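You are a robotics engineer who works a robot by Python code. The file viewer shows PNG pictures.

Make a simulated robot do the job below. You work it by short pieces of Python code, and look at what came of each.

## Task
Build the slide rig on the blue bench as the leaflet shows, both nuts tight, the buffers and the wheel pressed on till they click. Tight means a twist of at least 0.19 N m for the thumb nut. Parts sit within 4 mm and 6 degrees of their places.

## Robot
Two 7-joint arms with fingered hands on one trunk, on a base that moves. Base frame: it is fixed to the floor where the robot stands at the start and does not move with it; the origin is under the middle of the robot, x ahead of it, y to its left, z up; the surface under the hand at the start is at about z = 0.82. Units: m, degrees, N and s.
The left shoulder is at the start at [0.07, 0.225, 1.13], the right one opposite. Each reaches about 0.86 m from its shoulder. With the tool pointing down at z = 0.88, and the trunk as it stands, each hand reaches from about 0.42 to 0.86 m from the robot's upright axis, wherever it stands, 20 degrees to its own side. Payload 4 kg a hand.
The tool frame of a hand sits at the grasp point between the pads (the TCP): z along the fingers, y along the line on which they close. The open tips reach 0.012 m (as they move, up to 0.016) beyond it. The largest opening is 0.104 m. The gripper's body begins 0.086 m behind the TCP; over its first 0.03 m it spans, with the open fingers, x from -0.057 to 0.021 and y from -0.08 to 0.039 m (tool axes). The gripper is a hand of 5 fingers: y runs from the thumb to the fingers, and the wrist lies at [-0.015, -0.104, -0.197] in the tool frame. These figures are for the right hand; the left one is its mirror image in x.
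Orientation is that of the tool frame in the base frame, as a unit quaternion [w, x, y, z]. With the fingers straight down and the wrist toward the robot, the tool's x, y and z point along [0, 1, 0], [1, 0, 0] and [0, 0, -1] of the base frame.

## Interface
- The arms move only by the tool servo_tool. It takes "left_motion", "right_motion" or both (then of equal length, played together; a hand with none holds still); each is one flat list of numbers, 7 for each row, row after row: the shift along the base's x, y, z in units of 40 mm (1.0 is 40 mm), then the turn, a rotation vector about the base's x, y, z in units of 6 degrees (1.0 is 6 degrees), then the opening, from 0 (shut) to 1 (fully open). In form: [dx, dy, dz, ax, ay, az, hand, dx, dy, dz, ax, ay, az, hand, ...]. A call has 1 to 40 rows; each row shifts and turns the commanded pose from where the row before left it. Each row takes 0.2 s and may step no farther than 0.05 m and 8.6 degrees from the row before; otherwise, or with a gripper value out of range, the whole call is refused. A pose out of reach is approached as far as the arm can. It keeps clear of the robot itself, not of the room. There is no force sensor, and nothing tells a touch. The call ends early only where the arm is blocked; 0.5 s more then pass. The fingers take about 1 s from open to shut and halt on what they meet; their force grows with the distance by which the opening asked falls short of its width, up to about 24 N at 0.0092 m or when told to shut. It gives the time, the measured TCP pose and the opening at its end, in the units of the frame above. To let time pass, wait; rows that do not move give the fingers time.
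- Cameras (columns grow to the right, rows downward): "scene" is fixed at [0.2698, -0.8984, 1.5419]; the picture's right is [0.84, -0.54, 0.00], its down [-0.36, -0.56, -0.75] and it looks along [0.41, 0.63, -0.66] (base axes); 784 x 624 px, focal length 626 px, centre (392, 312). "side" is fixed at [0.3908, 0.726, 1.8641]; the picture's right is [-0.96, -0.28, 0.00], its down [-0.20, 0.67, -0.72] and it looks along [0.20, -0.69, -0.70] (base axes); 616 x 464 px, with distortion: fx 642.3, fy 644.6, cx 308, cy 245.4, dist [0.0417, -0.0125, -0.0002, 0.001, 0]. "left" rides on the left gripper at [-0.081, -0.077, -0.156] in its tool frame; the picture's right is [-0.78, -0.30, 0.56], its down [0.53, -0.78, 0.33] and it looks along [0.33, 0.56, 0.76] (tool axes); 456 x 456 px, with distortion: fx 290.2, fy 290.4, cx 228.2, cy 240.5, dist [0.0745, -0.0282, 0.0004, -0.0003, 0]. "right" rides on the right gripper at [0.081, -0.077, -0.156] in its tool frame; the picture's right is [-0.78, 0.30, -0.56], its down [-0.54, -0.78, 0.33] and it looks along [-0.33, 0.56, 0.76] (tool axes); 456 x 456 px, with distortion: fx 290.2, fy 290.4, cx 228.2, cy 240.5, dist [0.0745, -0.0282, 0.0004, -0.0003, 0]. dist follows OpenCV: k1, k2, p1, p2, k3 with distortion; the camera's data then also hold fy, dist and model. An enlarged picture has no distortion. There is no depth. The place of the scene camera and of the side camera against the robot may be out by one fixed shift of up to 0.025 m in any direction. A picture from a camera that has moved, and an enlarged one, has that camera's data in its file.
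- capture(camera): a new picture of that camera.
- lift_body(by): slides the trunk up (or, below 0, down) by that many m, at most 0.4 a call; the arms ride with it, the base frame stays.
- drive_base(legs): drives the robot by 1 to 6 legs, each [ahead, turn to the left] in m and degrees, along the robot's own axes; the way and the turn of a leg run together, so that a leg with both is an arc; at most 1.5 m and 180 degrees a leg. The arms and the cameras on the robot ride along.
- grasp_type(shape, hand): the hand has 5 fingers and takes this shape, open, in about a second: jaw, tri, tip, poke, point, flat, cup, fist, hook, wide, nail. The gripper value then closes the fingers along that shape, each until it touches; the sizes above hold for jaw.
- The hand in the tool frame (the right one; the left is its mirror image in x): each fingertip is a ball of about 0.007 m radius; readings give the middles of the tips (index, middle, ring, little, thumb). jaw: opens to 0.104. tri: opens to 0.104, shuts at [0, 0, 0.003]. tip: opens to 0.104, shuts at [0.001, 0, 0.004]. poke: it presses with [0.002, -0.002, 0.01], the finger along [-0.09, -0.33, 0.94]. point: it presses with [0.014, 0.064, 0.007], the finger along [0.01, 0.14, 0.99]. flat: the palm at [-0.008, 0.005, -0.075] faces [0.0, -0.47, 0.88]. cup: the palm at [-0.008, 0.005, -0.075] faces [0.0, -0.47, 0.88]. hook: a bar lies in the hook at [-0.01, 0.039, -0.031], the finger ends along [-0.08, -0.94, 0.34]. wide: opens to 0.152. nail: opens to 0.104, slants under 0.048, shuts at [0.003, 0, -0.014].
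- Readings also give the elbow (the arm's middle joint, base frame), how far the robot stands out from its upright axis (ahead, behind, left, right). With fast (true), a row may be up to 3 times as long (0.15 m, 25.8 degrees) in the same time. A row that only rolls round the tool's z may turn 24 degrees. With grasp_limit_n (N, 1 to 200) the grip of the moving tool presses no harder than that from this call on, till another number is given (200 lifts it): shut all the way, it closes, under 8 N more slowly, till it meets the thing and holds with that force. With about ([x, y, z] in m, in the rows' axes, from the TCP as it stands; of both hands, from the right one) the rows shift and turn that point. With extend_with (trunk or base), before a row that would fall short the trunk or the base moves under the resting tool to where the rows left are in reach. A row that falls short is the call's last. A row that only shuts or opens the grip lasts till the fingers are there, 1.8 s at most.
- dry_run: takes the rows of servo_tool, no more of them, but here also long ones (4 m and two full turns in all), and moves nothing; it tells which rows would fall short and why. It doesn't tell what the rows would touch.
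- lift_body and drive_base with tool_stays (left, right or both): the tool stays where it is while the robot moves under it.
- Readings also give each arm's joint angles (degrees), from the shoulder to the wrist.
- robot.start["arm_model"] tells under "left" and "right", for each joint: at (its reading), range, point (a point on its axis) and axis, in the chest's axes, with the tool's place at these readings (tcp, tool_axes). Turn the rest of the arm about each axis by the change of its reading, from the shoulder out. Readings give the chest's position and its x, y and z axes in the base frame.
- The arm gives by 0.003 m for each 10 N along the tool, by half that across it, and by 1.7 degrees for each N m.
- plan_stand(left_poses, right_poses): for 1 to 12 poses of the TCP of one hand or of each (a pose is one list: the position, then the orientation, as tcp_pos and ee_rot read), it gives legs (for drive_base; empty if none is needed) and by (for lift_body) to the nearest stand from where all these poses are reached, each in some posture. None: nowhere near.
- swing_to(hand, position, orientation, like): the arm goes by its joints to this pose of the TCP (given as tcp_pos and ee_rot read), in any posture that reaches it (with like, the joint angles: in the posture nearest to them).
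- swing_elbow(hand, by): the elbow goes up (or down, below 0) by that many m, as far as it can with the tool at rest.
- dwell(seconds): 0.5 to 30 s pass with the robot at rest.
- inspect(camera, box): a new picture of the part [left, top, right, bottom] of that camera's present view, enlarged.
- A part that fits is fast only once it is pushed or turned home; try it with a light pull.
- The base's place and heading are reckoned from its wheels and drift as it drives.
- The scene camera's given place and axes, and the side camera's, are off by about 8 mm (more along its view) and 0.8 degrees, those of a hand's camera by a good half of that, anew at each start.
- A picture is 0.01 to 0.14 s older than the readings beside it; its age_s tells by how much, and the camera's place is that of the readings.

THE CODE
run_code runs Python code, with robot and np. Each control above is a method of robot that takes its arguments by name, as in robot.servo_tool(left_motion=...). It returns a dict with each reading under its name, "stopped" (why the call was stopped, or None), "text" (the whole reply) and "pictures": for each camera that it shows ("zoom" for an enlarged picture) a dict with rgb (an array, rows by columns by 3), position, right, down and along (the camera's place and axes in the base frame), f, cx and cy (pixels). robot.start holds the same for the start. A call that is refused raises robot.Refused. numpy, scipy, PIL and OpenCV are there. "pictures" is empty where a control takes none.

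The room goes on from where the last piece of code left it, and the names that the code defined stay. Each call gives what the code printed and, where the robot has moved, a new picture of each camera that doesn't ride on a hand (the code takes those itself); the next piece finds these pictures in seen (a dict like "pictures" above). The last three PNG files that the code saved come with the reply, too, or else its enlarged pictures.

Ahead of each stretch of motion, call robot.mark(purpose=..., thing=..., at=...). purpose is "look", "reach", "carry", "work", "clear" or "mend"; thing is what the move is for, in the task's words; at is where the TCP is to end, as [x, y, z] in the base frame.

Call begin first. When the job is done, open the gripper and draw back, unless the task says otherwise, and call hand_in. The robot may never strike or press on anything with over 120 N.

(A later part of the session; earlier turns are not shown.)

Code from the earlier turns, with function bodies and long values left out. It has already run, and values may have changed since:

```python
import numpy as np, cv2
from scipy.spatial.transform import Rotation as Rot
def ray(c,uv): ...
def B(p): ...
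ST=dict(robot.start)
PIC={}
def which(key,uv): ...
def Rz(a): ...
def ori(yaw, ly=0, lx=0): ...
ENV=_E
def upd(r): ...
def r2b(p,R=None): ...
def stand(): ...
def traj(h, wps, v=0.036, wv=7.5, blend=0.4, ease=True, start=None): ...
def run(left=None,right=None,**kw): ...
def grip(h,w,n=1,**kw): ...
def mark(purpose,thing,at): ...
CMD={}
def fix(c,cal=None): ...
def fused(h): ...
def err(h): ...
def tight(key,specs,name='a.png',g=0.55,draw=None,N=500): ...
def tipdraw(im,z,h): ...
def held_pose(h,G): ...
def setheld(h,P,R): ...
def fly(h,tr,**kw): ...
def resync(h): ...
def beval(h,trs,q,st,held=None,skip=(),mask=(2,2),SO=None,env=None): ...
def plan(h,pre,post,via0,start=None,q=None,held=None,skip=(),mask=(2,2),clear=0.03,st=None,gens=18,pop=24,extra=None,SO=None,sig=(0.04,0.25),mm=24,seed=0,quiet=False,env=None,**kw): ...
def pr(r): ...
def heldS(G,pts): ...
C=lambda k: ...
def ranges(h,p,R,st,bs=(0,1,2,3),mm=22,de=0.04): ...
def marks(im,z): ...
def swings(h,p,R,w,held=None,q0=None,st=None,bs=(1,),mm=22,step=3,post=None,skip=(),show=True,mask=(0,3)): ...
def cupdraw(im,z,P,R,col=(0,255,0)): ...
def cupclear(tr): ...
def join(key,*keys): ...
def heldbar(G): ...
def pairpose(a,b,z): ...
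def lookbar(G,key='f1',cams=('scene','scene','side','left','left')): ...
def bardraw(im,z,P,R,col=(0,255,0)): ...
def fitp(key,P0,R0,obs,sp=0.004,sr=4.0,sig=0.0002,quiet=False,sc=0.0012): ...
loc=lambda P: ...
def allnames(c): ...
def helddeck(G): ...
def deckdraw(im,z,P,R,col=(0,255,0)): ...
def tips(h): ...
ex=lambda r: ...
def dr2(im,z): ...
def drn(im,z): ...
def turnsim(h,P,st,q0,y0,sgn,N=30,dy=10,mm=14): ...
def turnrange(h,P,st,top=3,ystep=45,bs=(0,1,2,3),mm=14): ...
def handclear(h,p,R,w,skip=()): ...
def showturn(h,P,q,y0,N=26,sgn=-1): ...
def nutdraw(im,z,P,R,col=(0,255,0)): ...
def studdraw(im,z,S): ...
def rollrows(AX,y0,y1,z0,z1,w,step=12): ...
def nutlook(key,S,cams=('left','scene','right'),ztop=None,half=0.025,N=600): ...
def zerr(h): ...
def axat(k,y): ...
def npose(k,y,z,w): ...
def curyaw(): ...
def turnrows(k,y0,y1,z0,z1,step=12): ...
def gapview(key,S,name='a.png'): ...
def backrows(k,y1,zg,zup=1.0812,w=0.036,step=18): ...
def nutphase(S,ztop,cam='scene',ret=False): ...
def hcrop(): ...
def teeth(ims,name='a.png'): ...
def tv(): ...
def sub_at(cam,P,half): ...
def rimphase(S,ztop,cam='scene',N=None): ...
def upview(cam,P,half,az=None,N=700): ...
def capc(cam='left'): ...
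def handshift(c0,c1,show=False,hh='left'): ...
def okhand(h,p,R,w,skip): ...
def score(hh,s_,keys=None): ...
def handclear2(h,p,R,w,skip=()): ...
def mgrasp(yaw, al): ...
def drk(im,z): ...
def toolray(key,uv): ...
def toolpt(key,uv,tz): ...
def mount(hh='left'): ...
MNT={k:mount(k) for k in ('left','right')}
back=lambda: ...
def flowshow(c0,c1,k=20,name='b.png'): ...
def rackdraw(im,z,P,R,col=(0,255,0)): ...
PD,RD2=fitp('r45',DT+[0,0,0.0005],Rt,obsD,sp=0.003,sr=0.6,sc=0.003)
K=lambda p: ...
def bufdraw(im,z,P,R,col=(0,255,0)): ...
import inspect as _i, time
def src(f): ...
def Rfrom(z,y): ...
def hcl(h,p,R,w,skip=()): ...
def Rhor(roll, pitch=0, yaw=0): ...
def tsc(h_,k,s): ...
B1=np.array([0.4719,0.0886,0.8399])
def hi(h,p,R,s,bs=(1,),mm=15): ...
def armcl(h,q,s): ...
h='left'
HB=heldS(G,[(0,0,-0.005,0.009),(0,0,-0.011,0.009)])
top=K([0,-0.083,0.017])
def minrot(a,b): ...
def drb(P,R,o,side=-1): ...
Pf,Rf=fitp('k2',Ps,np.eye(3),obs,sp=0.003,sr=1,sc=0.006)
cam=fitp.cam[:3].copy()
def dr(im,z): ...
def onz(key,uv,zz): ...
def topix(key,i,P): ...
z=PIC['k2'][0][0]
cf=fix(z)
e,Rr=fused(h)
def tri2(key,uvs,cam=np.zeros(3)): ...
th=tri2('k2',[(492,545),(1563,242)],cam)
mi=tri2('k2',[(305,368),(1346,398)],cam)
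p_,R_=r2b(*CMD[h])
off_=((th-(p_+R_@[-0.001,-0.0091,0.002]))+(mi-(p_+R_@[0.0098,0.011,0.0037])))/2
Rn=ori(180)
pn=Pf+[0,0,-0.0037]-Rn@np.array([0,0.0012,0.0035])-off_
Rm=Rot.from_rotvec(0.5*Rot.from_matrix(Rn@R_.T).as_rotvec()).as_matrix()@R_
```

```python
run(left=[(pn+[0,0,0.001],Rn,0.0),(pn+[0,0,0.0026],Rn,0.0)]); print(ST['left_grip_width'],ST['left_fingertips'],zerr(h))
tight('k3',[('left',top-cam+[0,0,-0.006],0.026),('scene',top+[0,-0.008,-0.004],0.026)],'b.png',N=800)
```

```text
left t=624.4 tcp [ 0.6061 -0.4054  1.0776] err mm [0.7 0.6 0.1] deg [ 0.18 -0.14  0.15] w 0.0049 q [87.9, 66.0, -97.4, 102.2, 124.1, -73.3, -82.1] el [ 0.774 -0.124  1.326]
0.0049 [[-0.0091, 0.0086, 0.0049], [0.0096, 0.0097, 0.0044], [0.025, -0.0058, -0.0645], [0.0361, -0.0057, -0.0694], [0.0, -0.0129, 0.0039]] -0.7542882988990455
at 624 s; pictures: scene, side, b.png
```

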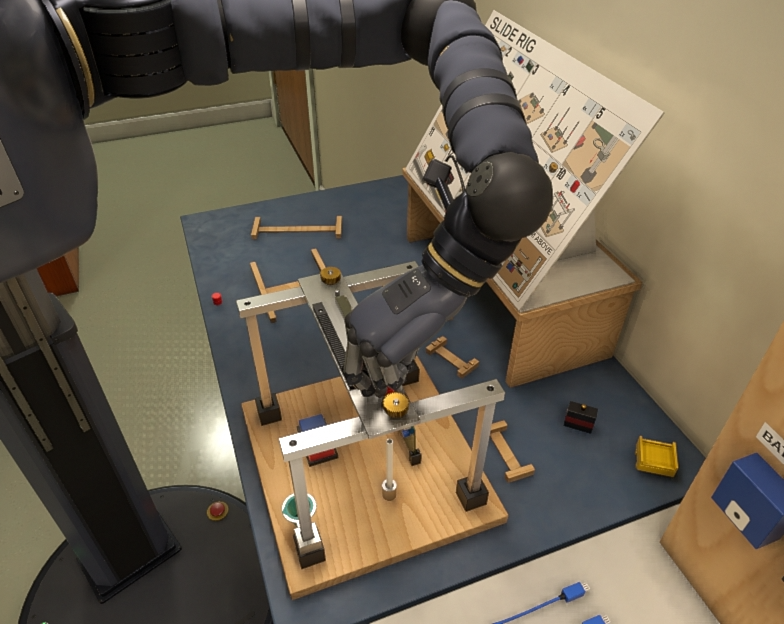

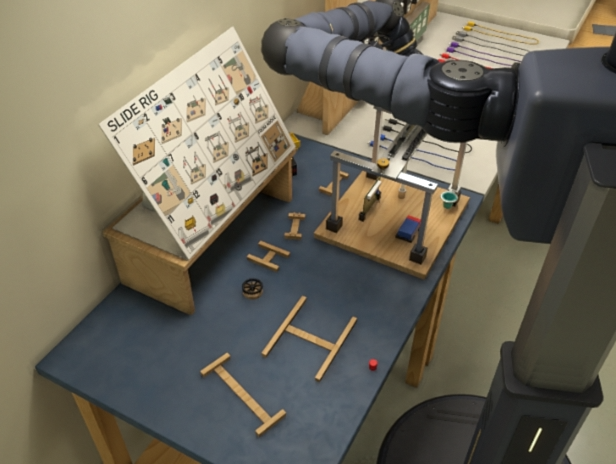

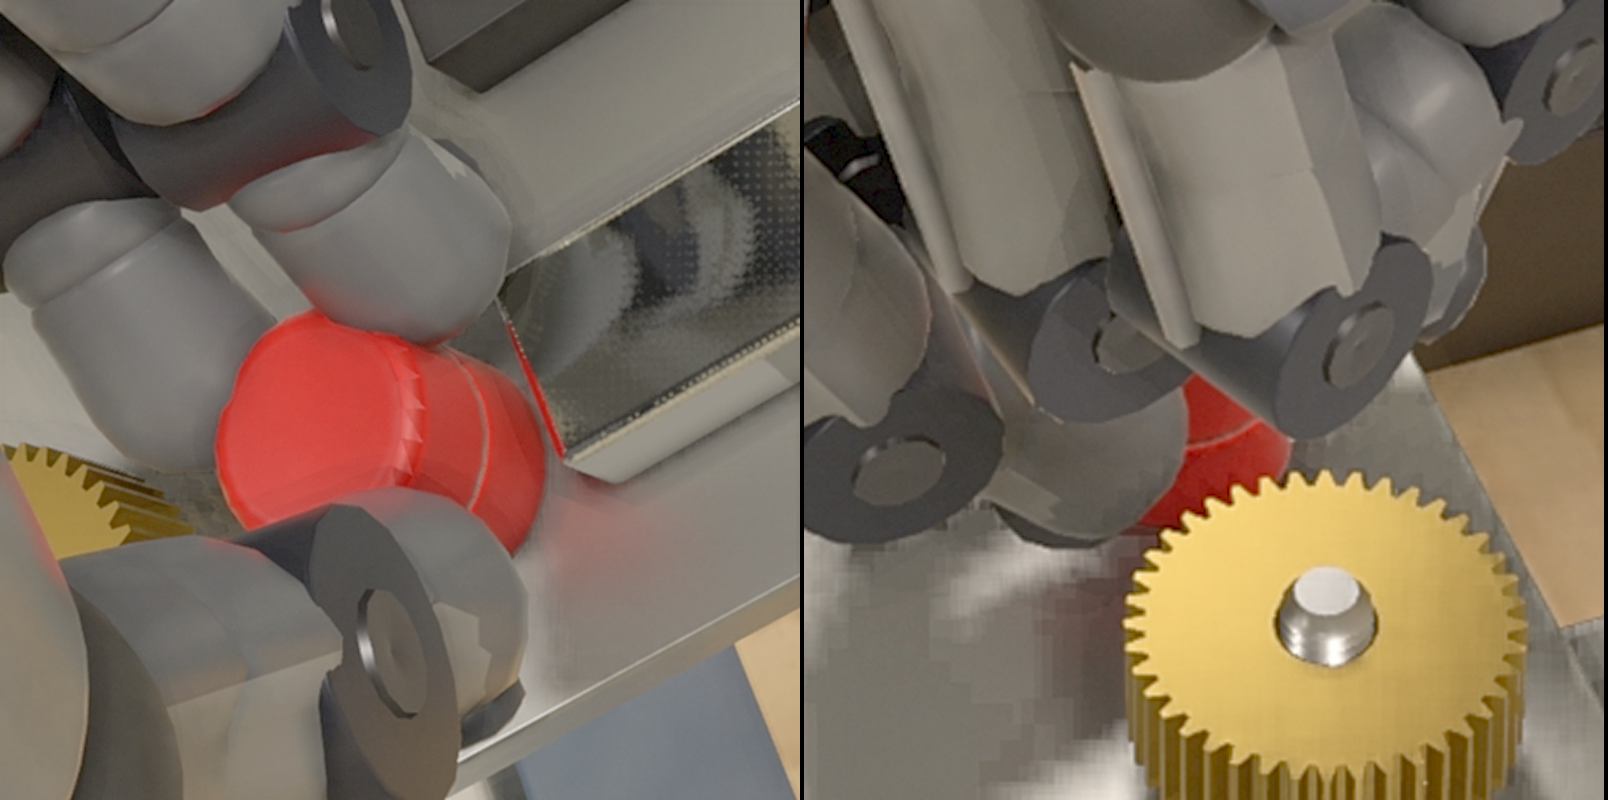

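```python
ENV['bufR']=(K([0,-0.083,0.0085]),np.array([0.008,0.008,0.0085]),np.eye(3))
st=stand(); q0=np.radians(ST['left_joint angles']); p_,R_=r2b(*CMD[h]); t0=time.time(); out=[]
cz=1.435; s=st[:3]+(cz,); dz=cz-st[3]
B1g=B1+[0,0,-0.002]
for y in (165,135,180):
  for sd_,via in enumerate(([((0.60,-0.22,1.15),ori(160)),((0.56,-0.02,1.10),ori(y)),((0.50,0.08,0.98),ori(y))],[((0.55,-0.22,1.15),ori(140,0,15)),((0.48,-0.05,1.10),ori(y-20,0,15)),((0.47,0.07,0.98),ori(y))])):
        tr,qe=plan('left',[],[(B1g+[0,0,0.05],ori(y),0.03),(B1g,ori(y),0.03)],via,start=(p_+[0,0,dz],R_,0.02),q=q0,st=s,skip=('buf1',),gens=24,mm=22,sig=(0.05,0.35),quiet=True,seed=sd_,mask=(0,3))
        r=plan.last; print(cz,y,round(plan.cost),end=' '); pr(r); out.append((plan.cost,cz,y,tr,r))
print(time.time()-t0)
```

```text
1.435 165 74 {'m': 22, 'mend': 25, 'hand': 48, 'arm': 68, 'body': 55, 'other': 1000, 'travel': 565, 'jump': 13, 'n': 25, 'e': 0} [  14.   67. -122.  101.   34.   -1.  -61.]
1.435 165 71 {'m': 22, 'mend': 25, 'hand': 34, 'arm': 64, 'body': 55, 'other': 1000, 'travel': 519, 'jump': 13, 'n': 25, 'e': 0} [  14.   67. -122.  101.   40.   -1.  -68.]
1.435 135 69 {'m': 22, 'mend': 23, 'hand': 35, 'arm': 55, 'body': 80, 'other': 1000, 'travel': 528, 'jump': 12, 'n': 24, 'e': 0} [  19.   62. -124.  106.   45.  -25.  -91.]
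1.435 135 65 {'m': 22, 'mend': 23, 'hand': 36, 'arm': 68, 'body': 66, 'other': 1000, 'travel': 473, 'jump': 12, 'n': 23, 'e': 0} [  20.   62. -124.  106.   45.  -25.  -91.]
1.435 180 84 {'m': 21, 'mend': 26, 'hand': 36, 'arm': 57, 'body': 55, 'other': 1000, 'travel': 610, 'jump': 14, 'n': 27, 'e': 0} [  10.   68. -121.   99.   62.   11.  -80.]
1.435 180 70 {'m': 23, 'mend': 32, 'hand': 30, 'arm': 60, 'body': 62, 'other': 1000, 'travel': 506, 'jump': 14, 'n': 25, 'e': 0} [   6.   69. -115.   99.   55.    9.  -74.]
31.85720443725586
at 624 s; pictures: none, as the robot has not moved
```

```python
pL=K([0,0.083,0.0168])+[0,0.003,-0.002]
for idx,y in ((5,180),(3,135)):
    r=out[idx][4]; trb=out[idx][3]
    for (p,R,w),q in list(zip(trb,r['Q']))[::3]: print('  ',p.round(3),np.degrees(q).round(),(R[:,2]).round(2))
    n=len(trb); via=[(trb[int(n*f)][0],trb[int(n*f)][1]) for f in (0.68,0.5,0.35)]
    tr2,qe=plan('left',[(B1g+[0,0,0.03],ori(y),0.0)],[(pL+[0,0,0.04],ori(180),0.0),(pL+[0,0,0.014],ori(180),0.0)],via,start=(B1g,ori(y),0.0),q=r['Q'][-1],st=s,held=HB,skip=('buf1',),gens=24,mm=22,sig=(0.04,0.3),mask=(3,3))
```

```text
[ 0.604 -0.401  1.18 ] [ 88.  66. -97. 103. 125. -74. -83.] [-0.01  0.01 -1.  ]
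   [ 0.584 -0.313  1.153] [  81.   71. -100.  106.  132.  -81.  -93.] [-0.18  0.19 -0.97]
   [ 0.562 -0.213  1.122] [  73.   73. -106.  108.  136.  -88. -104.] [-0.32  0.4  -0.86]
   [ 0.517 -0.12   1.099] [  66.   74. -112.  119.  128.  -87. -112.] [-0.31  0.5  -0.81]
   [ 0.47  -0.042  1.067] [  57.   71. -118.  130.  110.  -76. -114.] [-0.24  0.47 -0.85]
   [ 0.468 -0.025  0.964] [  46.   72. -123.  123.   92.  -50. -112.] [-0.16  0.22 -0.96]
   [ 0.469 -0.     0.875] [  32.   69. -124.  114.   70.  -21.  -96.] [-0.03  0.01 -1.  ]
   [0.471 0.076 0.883] [   4.   76. -110.  110.   56.    1.  -80.] [-0.  0. -1.]
   [0.472 0.089 0.838] [   6.   69. -115.   99.   55.    9.  -74.] [ 0.  0. -1.]
left plan cost 54 {'m': 27, 'mend': 32, 'hand': 35, 'arm': 80, 'body': 80, 'other': 1000, 'travel': 450, 'jump': 13, 'n': 18, 'e': 0} qend [ 55.  90. -86. 122. 114. -61. -94.]
   [ 0.603 -0.402  1.18 ] [ 88.  66. -97. 103. 125. -73. -83.] [-0.01  0.   -1.  ]
   [ 0.563 -0.325  1.155] [  79.   72.  -98.  108.  134.  -77. -102.] [-0.25  0.05 -0.97]
   [ 0.516 -0.238  1.127] [  70.   73. -102.  112.  139.  -82. -122.] [-0.48  0.16 -0.86]
   [ 0.487 -0.155  1.097] [  62.   71. -107.  116.  132.  -85. -138.] [-0.56  0.28 -0.78]
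   [ 0.492 -0.082  1.053] [  58.   74. -113.  126.  110.  -81. -144.] [-0.45  0.27 -0.85]
   [ 0.49  -0.02   0.967] [  46.   74. -121.  125.   84.  -59. -129.] [-0.22  0.14 -0.97]
   [0.486 0.045 0.887] [  30.   67. -124.  118.   51.  -40.  -98.] [ 0.01  0.03 -1.  ]
   [0.472 0.089 0.843] [  20.   63. -124.  107.   44.  -26.  -90.] [ 0.  0. -1.]
left plan cost 58 {'m': 23, 'mend': 32, 'hand': 30, 'arm': 80, 'body': 55, 'other': 1000, 'travel': 410, 'jump': 12, 'n': 21, 'e': 0} qend [ 66.  90. -96. 122. 114. -61. -94.]
at 624 s; pictures: none, as the robot has not moved
```

```python
mark('clear','buffer',p_+[0,0,0.104])
grip(h,0.019); upd(robot.lift_body(by=0.104)); resync('left'); resync('right'); st=stand(); print(st)
y=145; R1_=ori(y); mark('reach','buffer',B1g)
trb=out[3][3]; n=len(trb); via=[(trb[int(n*f)][0],trb[int(n*f)][1]) for f in (0.3,0.5,0.68)]
tr,qe=plan(h,[],[(B1g+[0,0,0.045],R1_,0.028)],via,skip=('buf1',),gens=26,mm=23,sig=(0.035,0.25),mask=(0,2),clear=0.04)
r=plan.last; pr(beval(h,[traj(h,[(B1g,R1_,0.028)],start=(B1g+[0,0,0.045],R1_,0.028))],qe,st,None,('buf1',),(0,2))[0])
if r['arm']>0.04 and r['hand']>0.03 and r['m']>18:
    fly(h,tr,skip=('buf1',)); print(ST['left_joint angles'])
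    tight('k',[('left',B1-[0,0,0.004],0.035),('scene',B1+[0,0,0.02],0.05),('side',B1+[0,0,0.02],0.05)],'a.png',draw=lambda im,z:(bufdraw(im,z,B1,np.eye(3)),tipdraw(im,z,h)),N=660)
    tight('dk2',[('scene',K([0,-0.085,0.005]),0.04),('scene',K([0,0.085,0.005]),0.04),('side',K([0,0.085,0.005]),0.04)],'b.png',draw=lambda im,z:deckdraw(im,z,PD,RD2),N=660)
```

```text
left t=625.9 tcp [ 0.6062 -0.4054  1.0783] err mm [0.8 0.6 0.8] deg [ 0.18 -0.14  0.15] w 0.0207 q [88.0, 66.1, -97.3, 102.3, 124.2, -73.3, -82.0] el [ 0.774 -0.124  1.326]
(np.float64(0.21309773307338867), np.float64(-0.09223756668630886), np.float64(-69.80340658604587), np.float64(1.4340999999999997))
left plan cost 61 {'m': 23, 'mend': 25, 'hand': 44, 'arm': 72, 'body': 62, 'other': 1000, 'travel': 431, 'jump': 13, 'n': 22, 'e': 0} qend [  19.   72. -122.  114.   43.  -22.  -86.]
{'m': 23, 'mend': 23, 'hand': 27, 'arm': 80, 'body': 80, 'other': 1000, 'travel': 30, 'jump': 4, 'n': 4, 'e': 0} [  19.   64. -124.  105.   48.  -17.  -87.]
left t=632.5 tcp [0.4712 0.0897 0.8832] err mm [-0.7  1.1  0.3] deg [-0.09 -0.06 -0.1 ] w 0.0282 q [17.5, 72.2, -121.3, 114.6, 42.3, -21.8, -85.8] el [0.747 0.003 1.317]
left reading-cmd [-0.   1.2  0.1] [-0.1  -0.06 -0.1 ]
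[17.5, 72.2, -121.3, 114.6, 42.3, -21.8, -85.8]
at 632 s; pictures: scene, side, a.png, b.png
```

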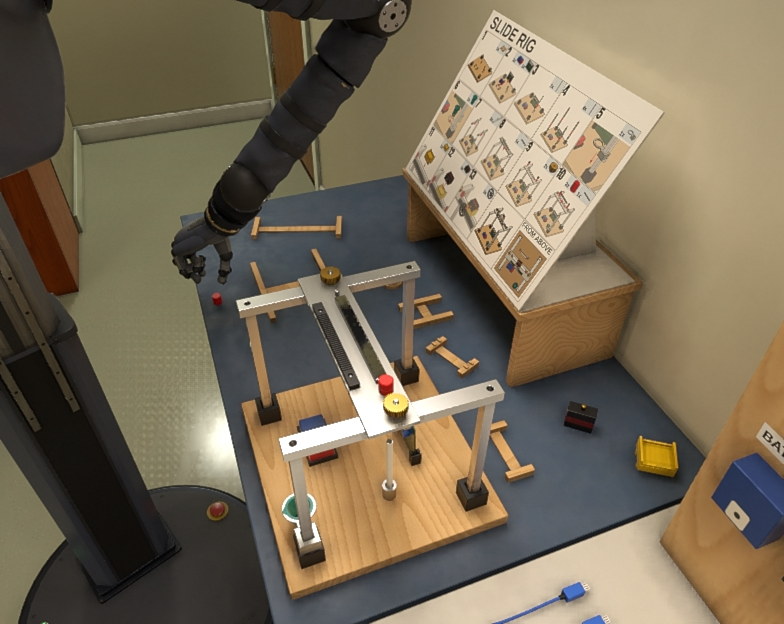

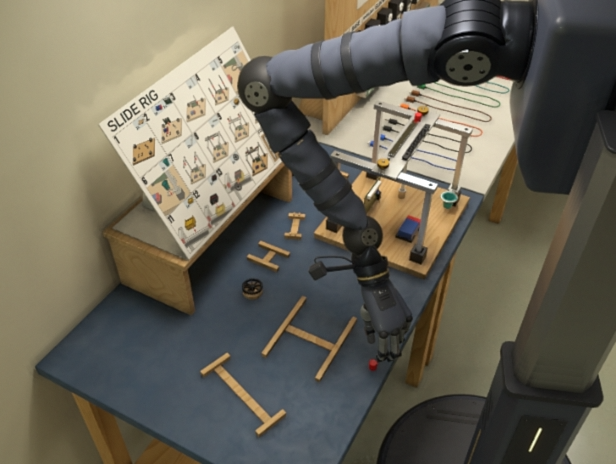

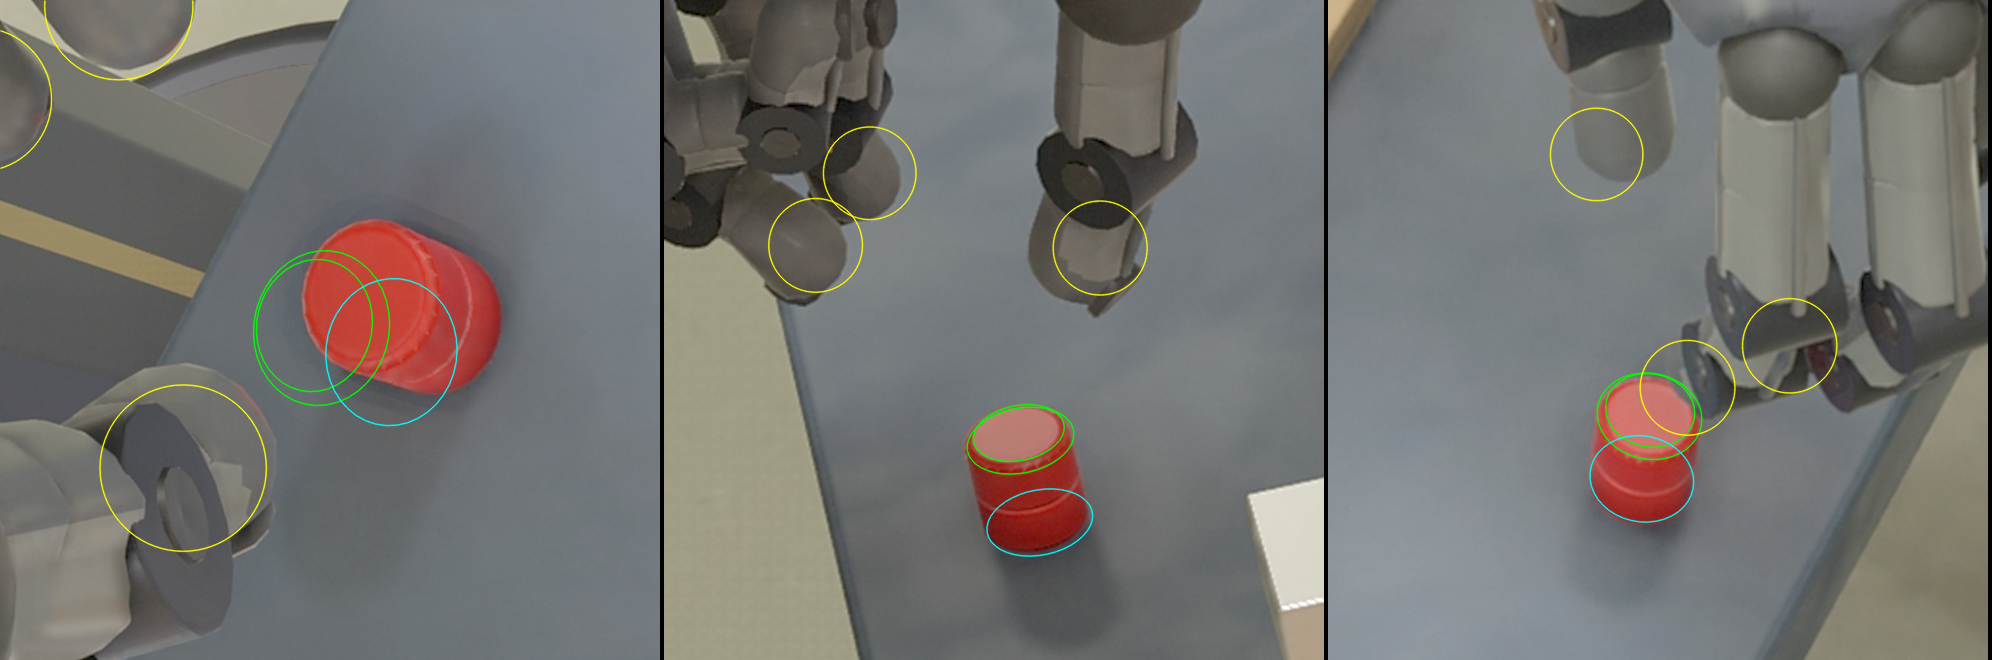

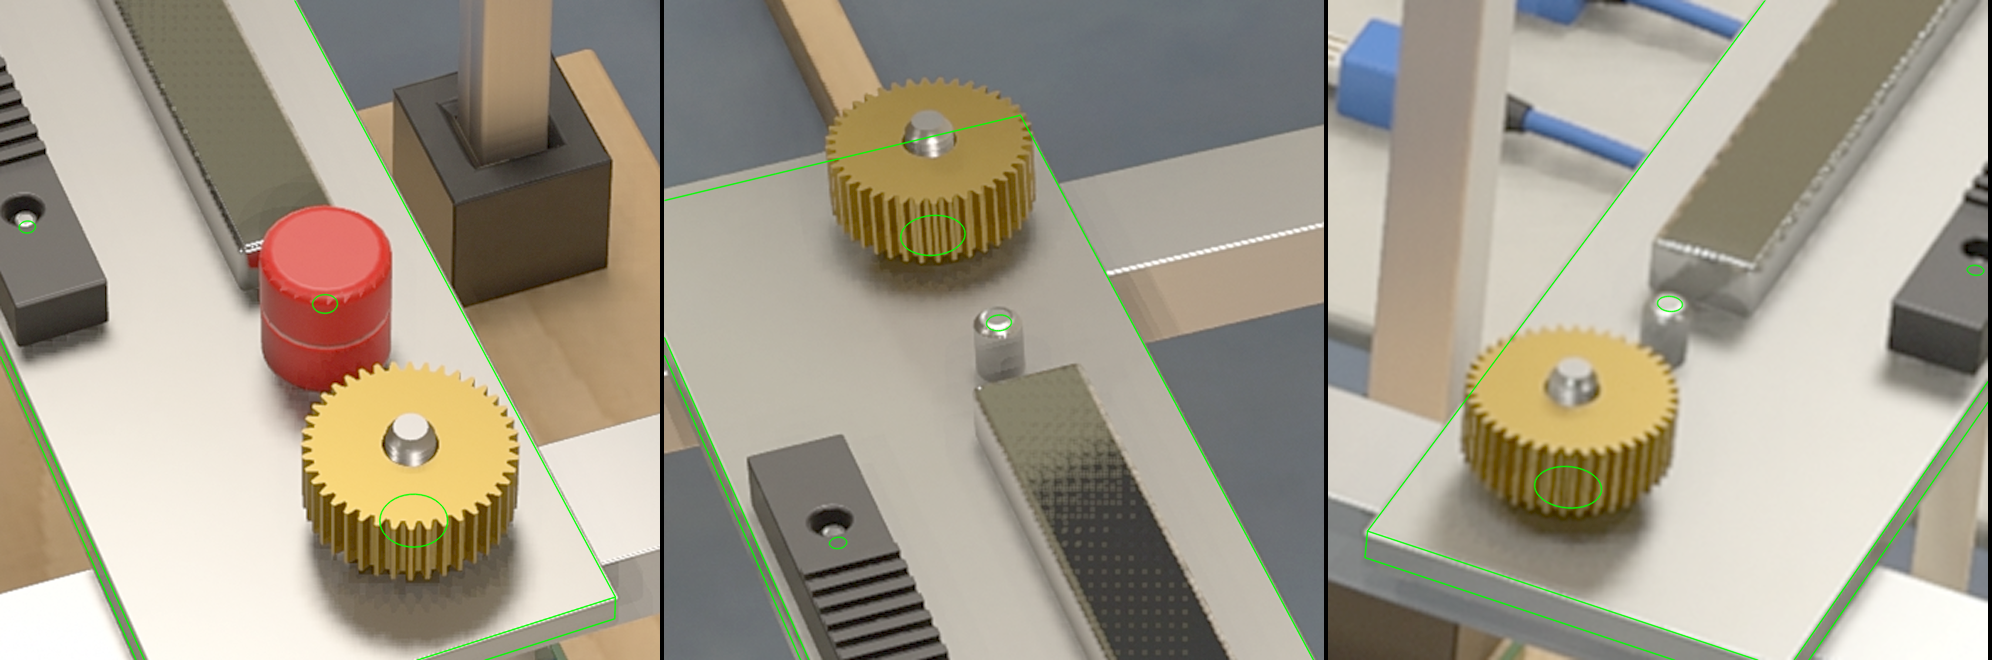

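```python
p_,R_=r2b(*CMD[h]); ft=np.array(ST['left_fingertips'])
th=tri2('k',[(1080,250),(1622,133)]); o1=th-(p_+R_@ft[4]); print('thumb real-cmd',(o1*1000).round(1))
bt=tri2('k',[(1018,433),(1649,408)]); print('buffer top',bt.round(4))
# hand camera: buffer top in tool frame for the height found
for tz in (0.042,0.044,0.046): print(tz,(toolpt('k',(366,292),tz)*1000).round(1))
print('fixed cams: buffer in tool',(R_.T@(bt-p_-o1)*1000).round(1))
```

```text
thumb real-cmd [-2.8 -2.8  3. ]
buffer top [0.472  0.0884 0.84  ]
0.042 [-5.4 -0.8 42. ]
0.044 [-4.7 -0.  44. ]
0.046 [-3.9  0.8 46. ]
fixed cams: buffer in tool [-3.3 -1.2 45.9]
at 632 s; pictures: none, as the robot has not moved
```

```python
pg=p_+R_@(np.array([-0.0037,-0.0003,0.046])-np.array([0.0003,0.0012,-0.0003]))
tr=traj(h,[((p_+pg)/2*[0,0,1]+pg*[1,1,0],R_,0.026),(pg,R_,0.024,0.012)]); run(left=tr)
tight('k',[('left',B1+[0.003,0.003,-0.006],0.026),('scene',B1,0.03),('side',B1,0.03)],'a.png',draw=lambda im,z:(bufdraw(im,z,bt,np.eye(3)) if z['cam']!='left' else None),N=660)
```

```text
left t=633.9 tcp [0.4754 0.0912 0.837 ] err mm [-0.  -0.3  0.4] deg [-0.05 -0.03 -0.05] w 0.0257 q [18.3, 64.9, -123.6, 104.3, 48.7, -16.7, -89.0] el [ 0.735 -0.014  1.283]
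at 634 s; pictures: scene, side, a.png
```

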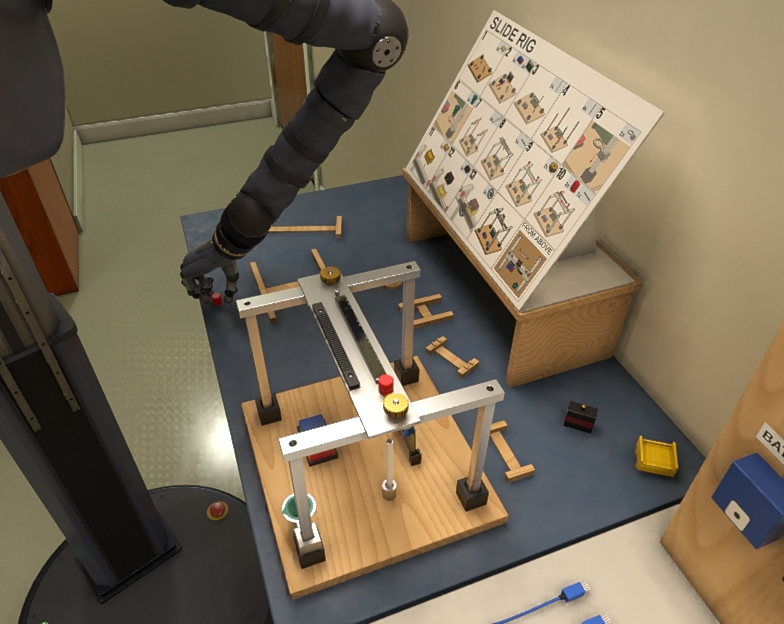

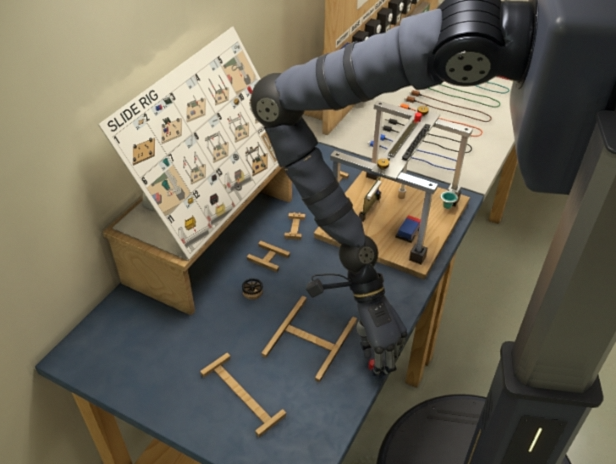

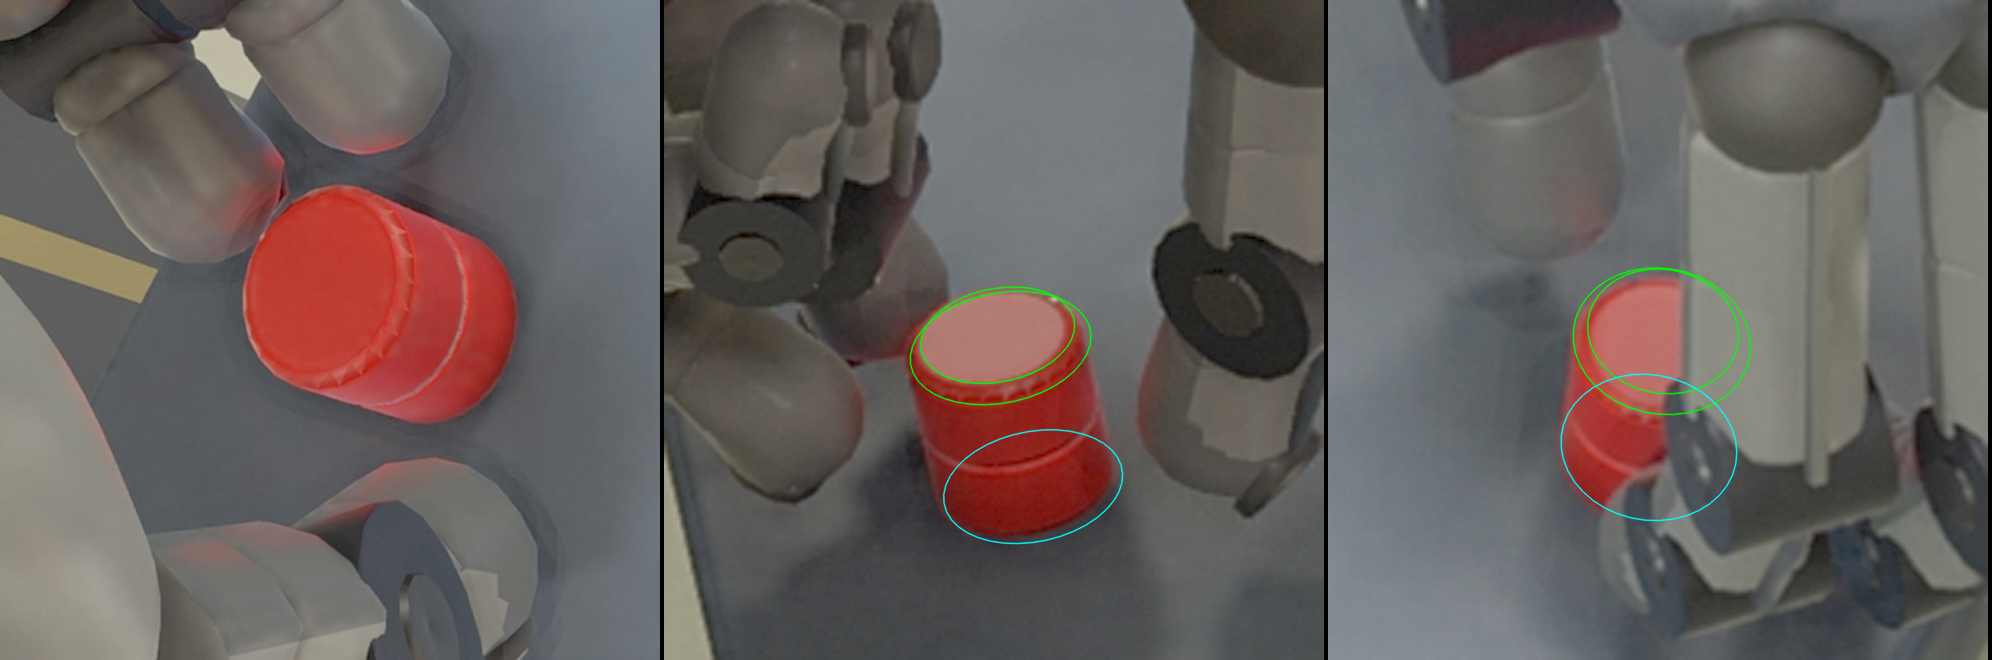

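```python
p_,R_=r2b(*CMD[h]); ft=np.array(ST['left_fingertips'])
th=tri2('k',[(1224,410),(1541,178)]); o1=th-(p_+R_@ft[4]); print('thumb-top',((th-bt)*1000).round(1),'real-cmd',(o1*1000).round(1))
for tz in (-0.001,0,0.001): print(tz,(toolpt('k',(322,282),tz)*1000).round(1))
print('fixed cams: buffer in tool',(R_.T@(bt-p_-o1)*1000).round(1))
```

```text
thumb-top [ 17.6 -12.8  -4. ] real-cmd [-2.1 -4.2  2.3]
-0.001 [-0.5  3.  -1. ]
0 [0.1 3.5 0. ]
0.001 [0.6 4.1 1. ]
fixed cams: buffer in tool [-0.1  1.7 -1. ]
at 634 s; pictures: none, as the robot has not moved
```

```python
grip(h,0.0,grasp_limit_n=7); print(ST['left_fingertips'])
ft=np.array(ST['left_fingertips']); gap=(ft[0,1]+ft[1,1])/2-ft[4,1]; print('gap',gap)
tight('k',[('left',B1+[0.003,0.003,-0.006],0.026),('scene',B1,0.03),('side',B1,0.03)],'a.png',N=660)
if 0.022<gap<0.028 and abs(ft[0,1]-ft[1,1])<0.003:
    G=setheld(h,p_+R_@np.array([0,0.001,-0.0008]),np.eye(3)); HB=heldS(G,[(0,0,-0.005,0.009),(0,0,-0.011,0.009)])
    top=K([0,0.083,0.0168]); Rt=ori(180); offL=np.array([0.0,-0.004,0.0028]); ptg=top+Rz(35)@G[0]-offL
    mark('carry','buffer',ptg)
    via=[((0.49,-0.0,0.97),ori(150,0,10)),((0.50,-0.08,1.06),ori(160,0,15)),((0.55,-0.17,1.125),ori(170,0,10))]
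    tr,qe=plan(h,[(p_+[0,0,0.025],R_,0.0,0.015)],[(ptg+[0,0,0.04],Rt,0.0),(ptg+[0,0,0.013],Rt,0.0,0.015)],via,held=HB,skip=('buf1',),gens=26,mm=22,sig=(0.035,0.3),mask=(3,3),clear=0.035)
    r=plan.last
    if r['arm']>0.04 and r['hand']>0.025 and r['m']>16:
        fly(h,tr,held=HB,skip=('buf1',),mask=(3,3)); ENV.pop('buf1'); print(ST['left_fingertips'])
        Ph,Rh=held_pose(h,G)
        tight('k',[('left',top-offL+[0,0,0.0],0.026),('scene',top+[0,0,0.002],0.024),('side',top+[0,0,0.002],0.024)],'b.png',draw=drb(Ph+offL,Rh,offL,1),N=660)
```

```text
left t=635.4 tcp [0.4753 0.0915 0.8374] err mm [-0.1 -0.1  0.8] deg [-0.05 -0.03 -0.05] w 0.0095 q [18.2, 65.0, -123.5, 104.4, 48.6, -16.8, -89.0] el [ 0.737 -0.017  1.283]
[[-0.0091, 0.0115, 0.0045], [0.0089, 0.0102, 0.0042], [0.0246, -0.007, -0.0592], [0.0356, -0.0077, -0.0651], [0.0001, -0.0133, 0.0032]]
gap 0.024149999999999998
left plan cost 102 {'m': 24, 'mend': 33, 'hand': 25, 'arm': 80, 'body': 74, 'other': 1000, 'travel': 370, 'jump': 10, 'n': 22, 'e': 0} qend [ 65.  90. -96. 121. 114. -60. -95.]
left t=640.1 tcp [ 0.6057 -0.2386  1.086 ] err mm [0.4 0.8 0.6] deg [-0.32 -0.04 -0.01] w 0.0087 q [59.0, 90.3, -89.8, 121.5, 114.7, -60.4, -95.4] el [0.762 0.02  1.425]
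left reading-cmd [1.  0.9 0.7] [-0.32 -0.03 -0.01]
[[-0.0083, 0.0119, 0.0037], [0.0086, 0.0087, 0.0037], [0.0262, -0.0038, -0.0656], [0.0372, -0.0057, -0.0695], [0.0001, -0.0133, 0.0032]]
at 640 s; pictures: scene, side, a.png, b.png
```

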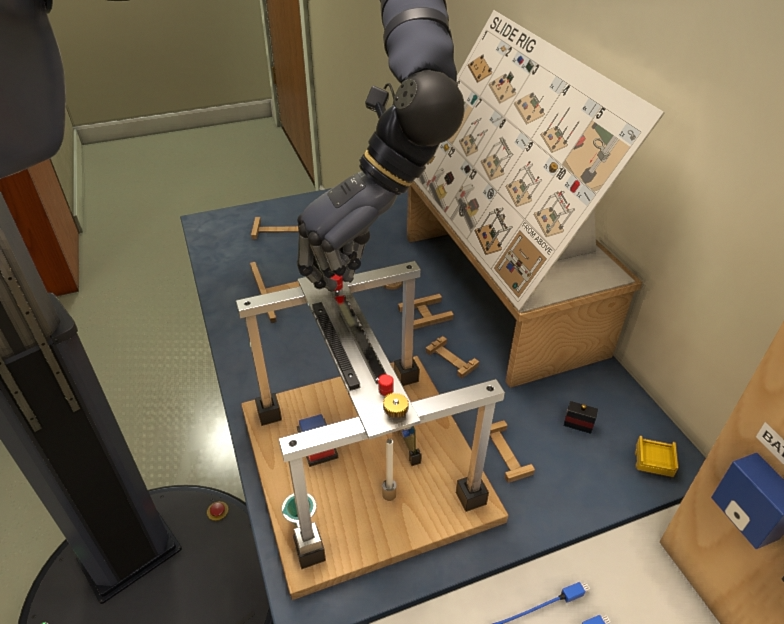

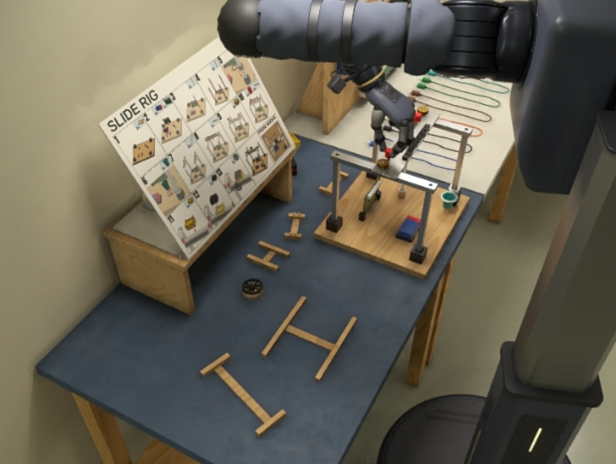

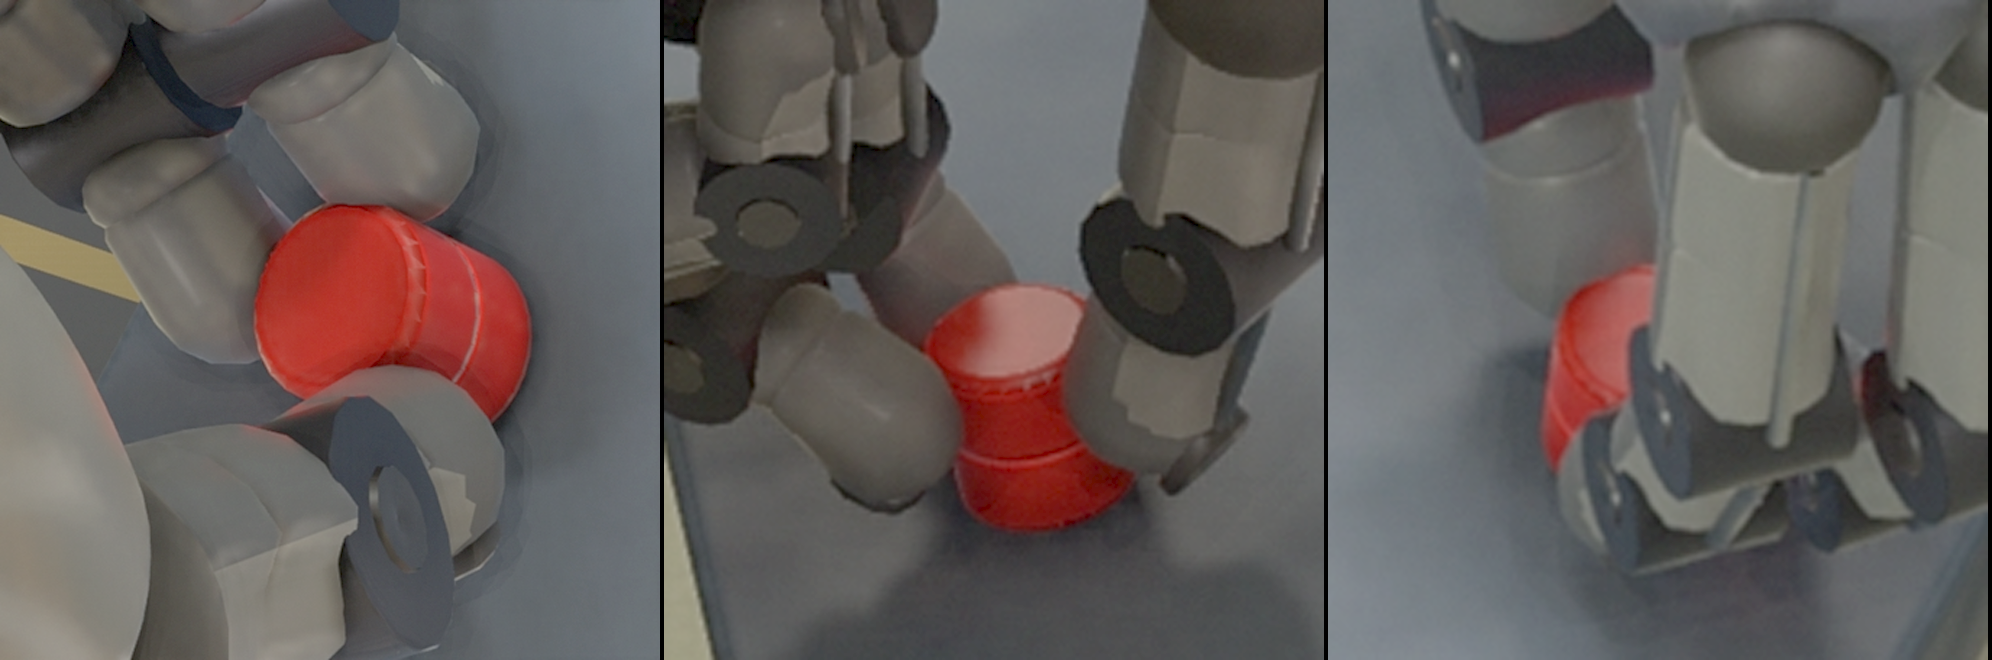

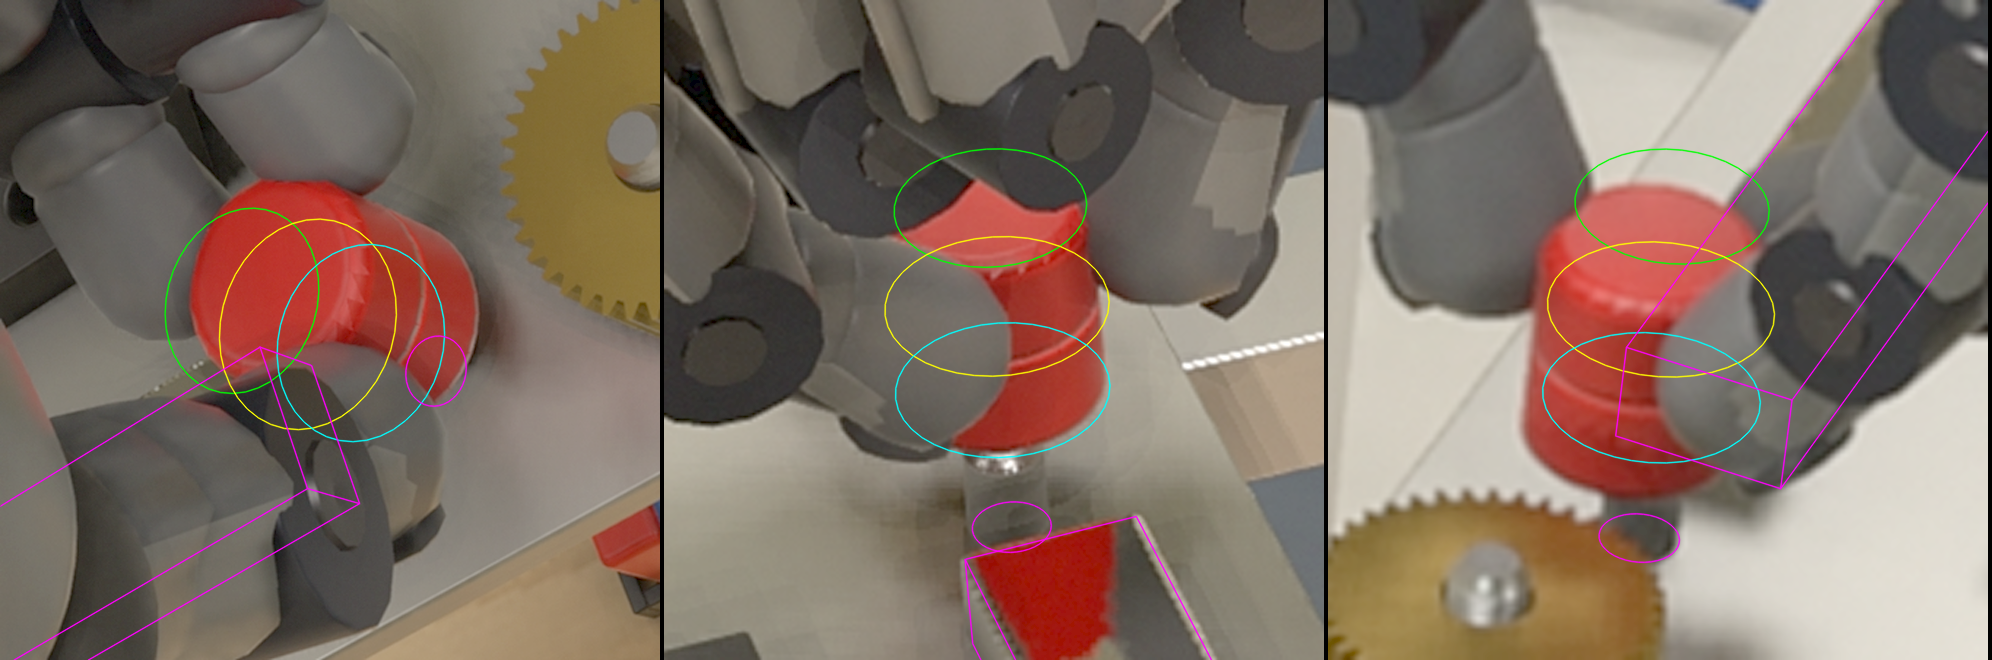

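```python
tight('k',[('scene',top+[0,0,-0.001],0.018),('side',top+[0,0,-0.001],0.018)],'a.png',N=900)
tight('kl',[('left',top-offL+[0,0,0.004],0.02)],'b.png',N=800); join('kk','k','kl')
```

```text
at 640 s; pictures: a.png, b.png
```

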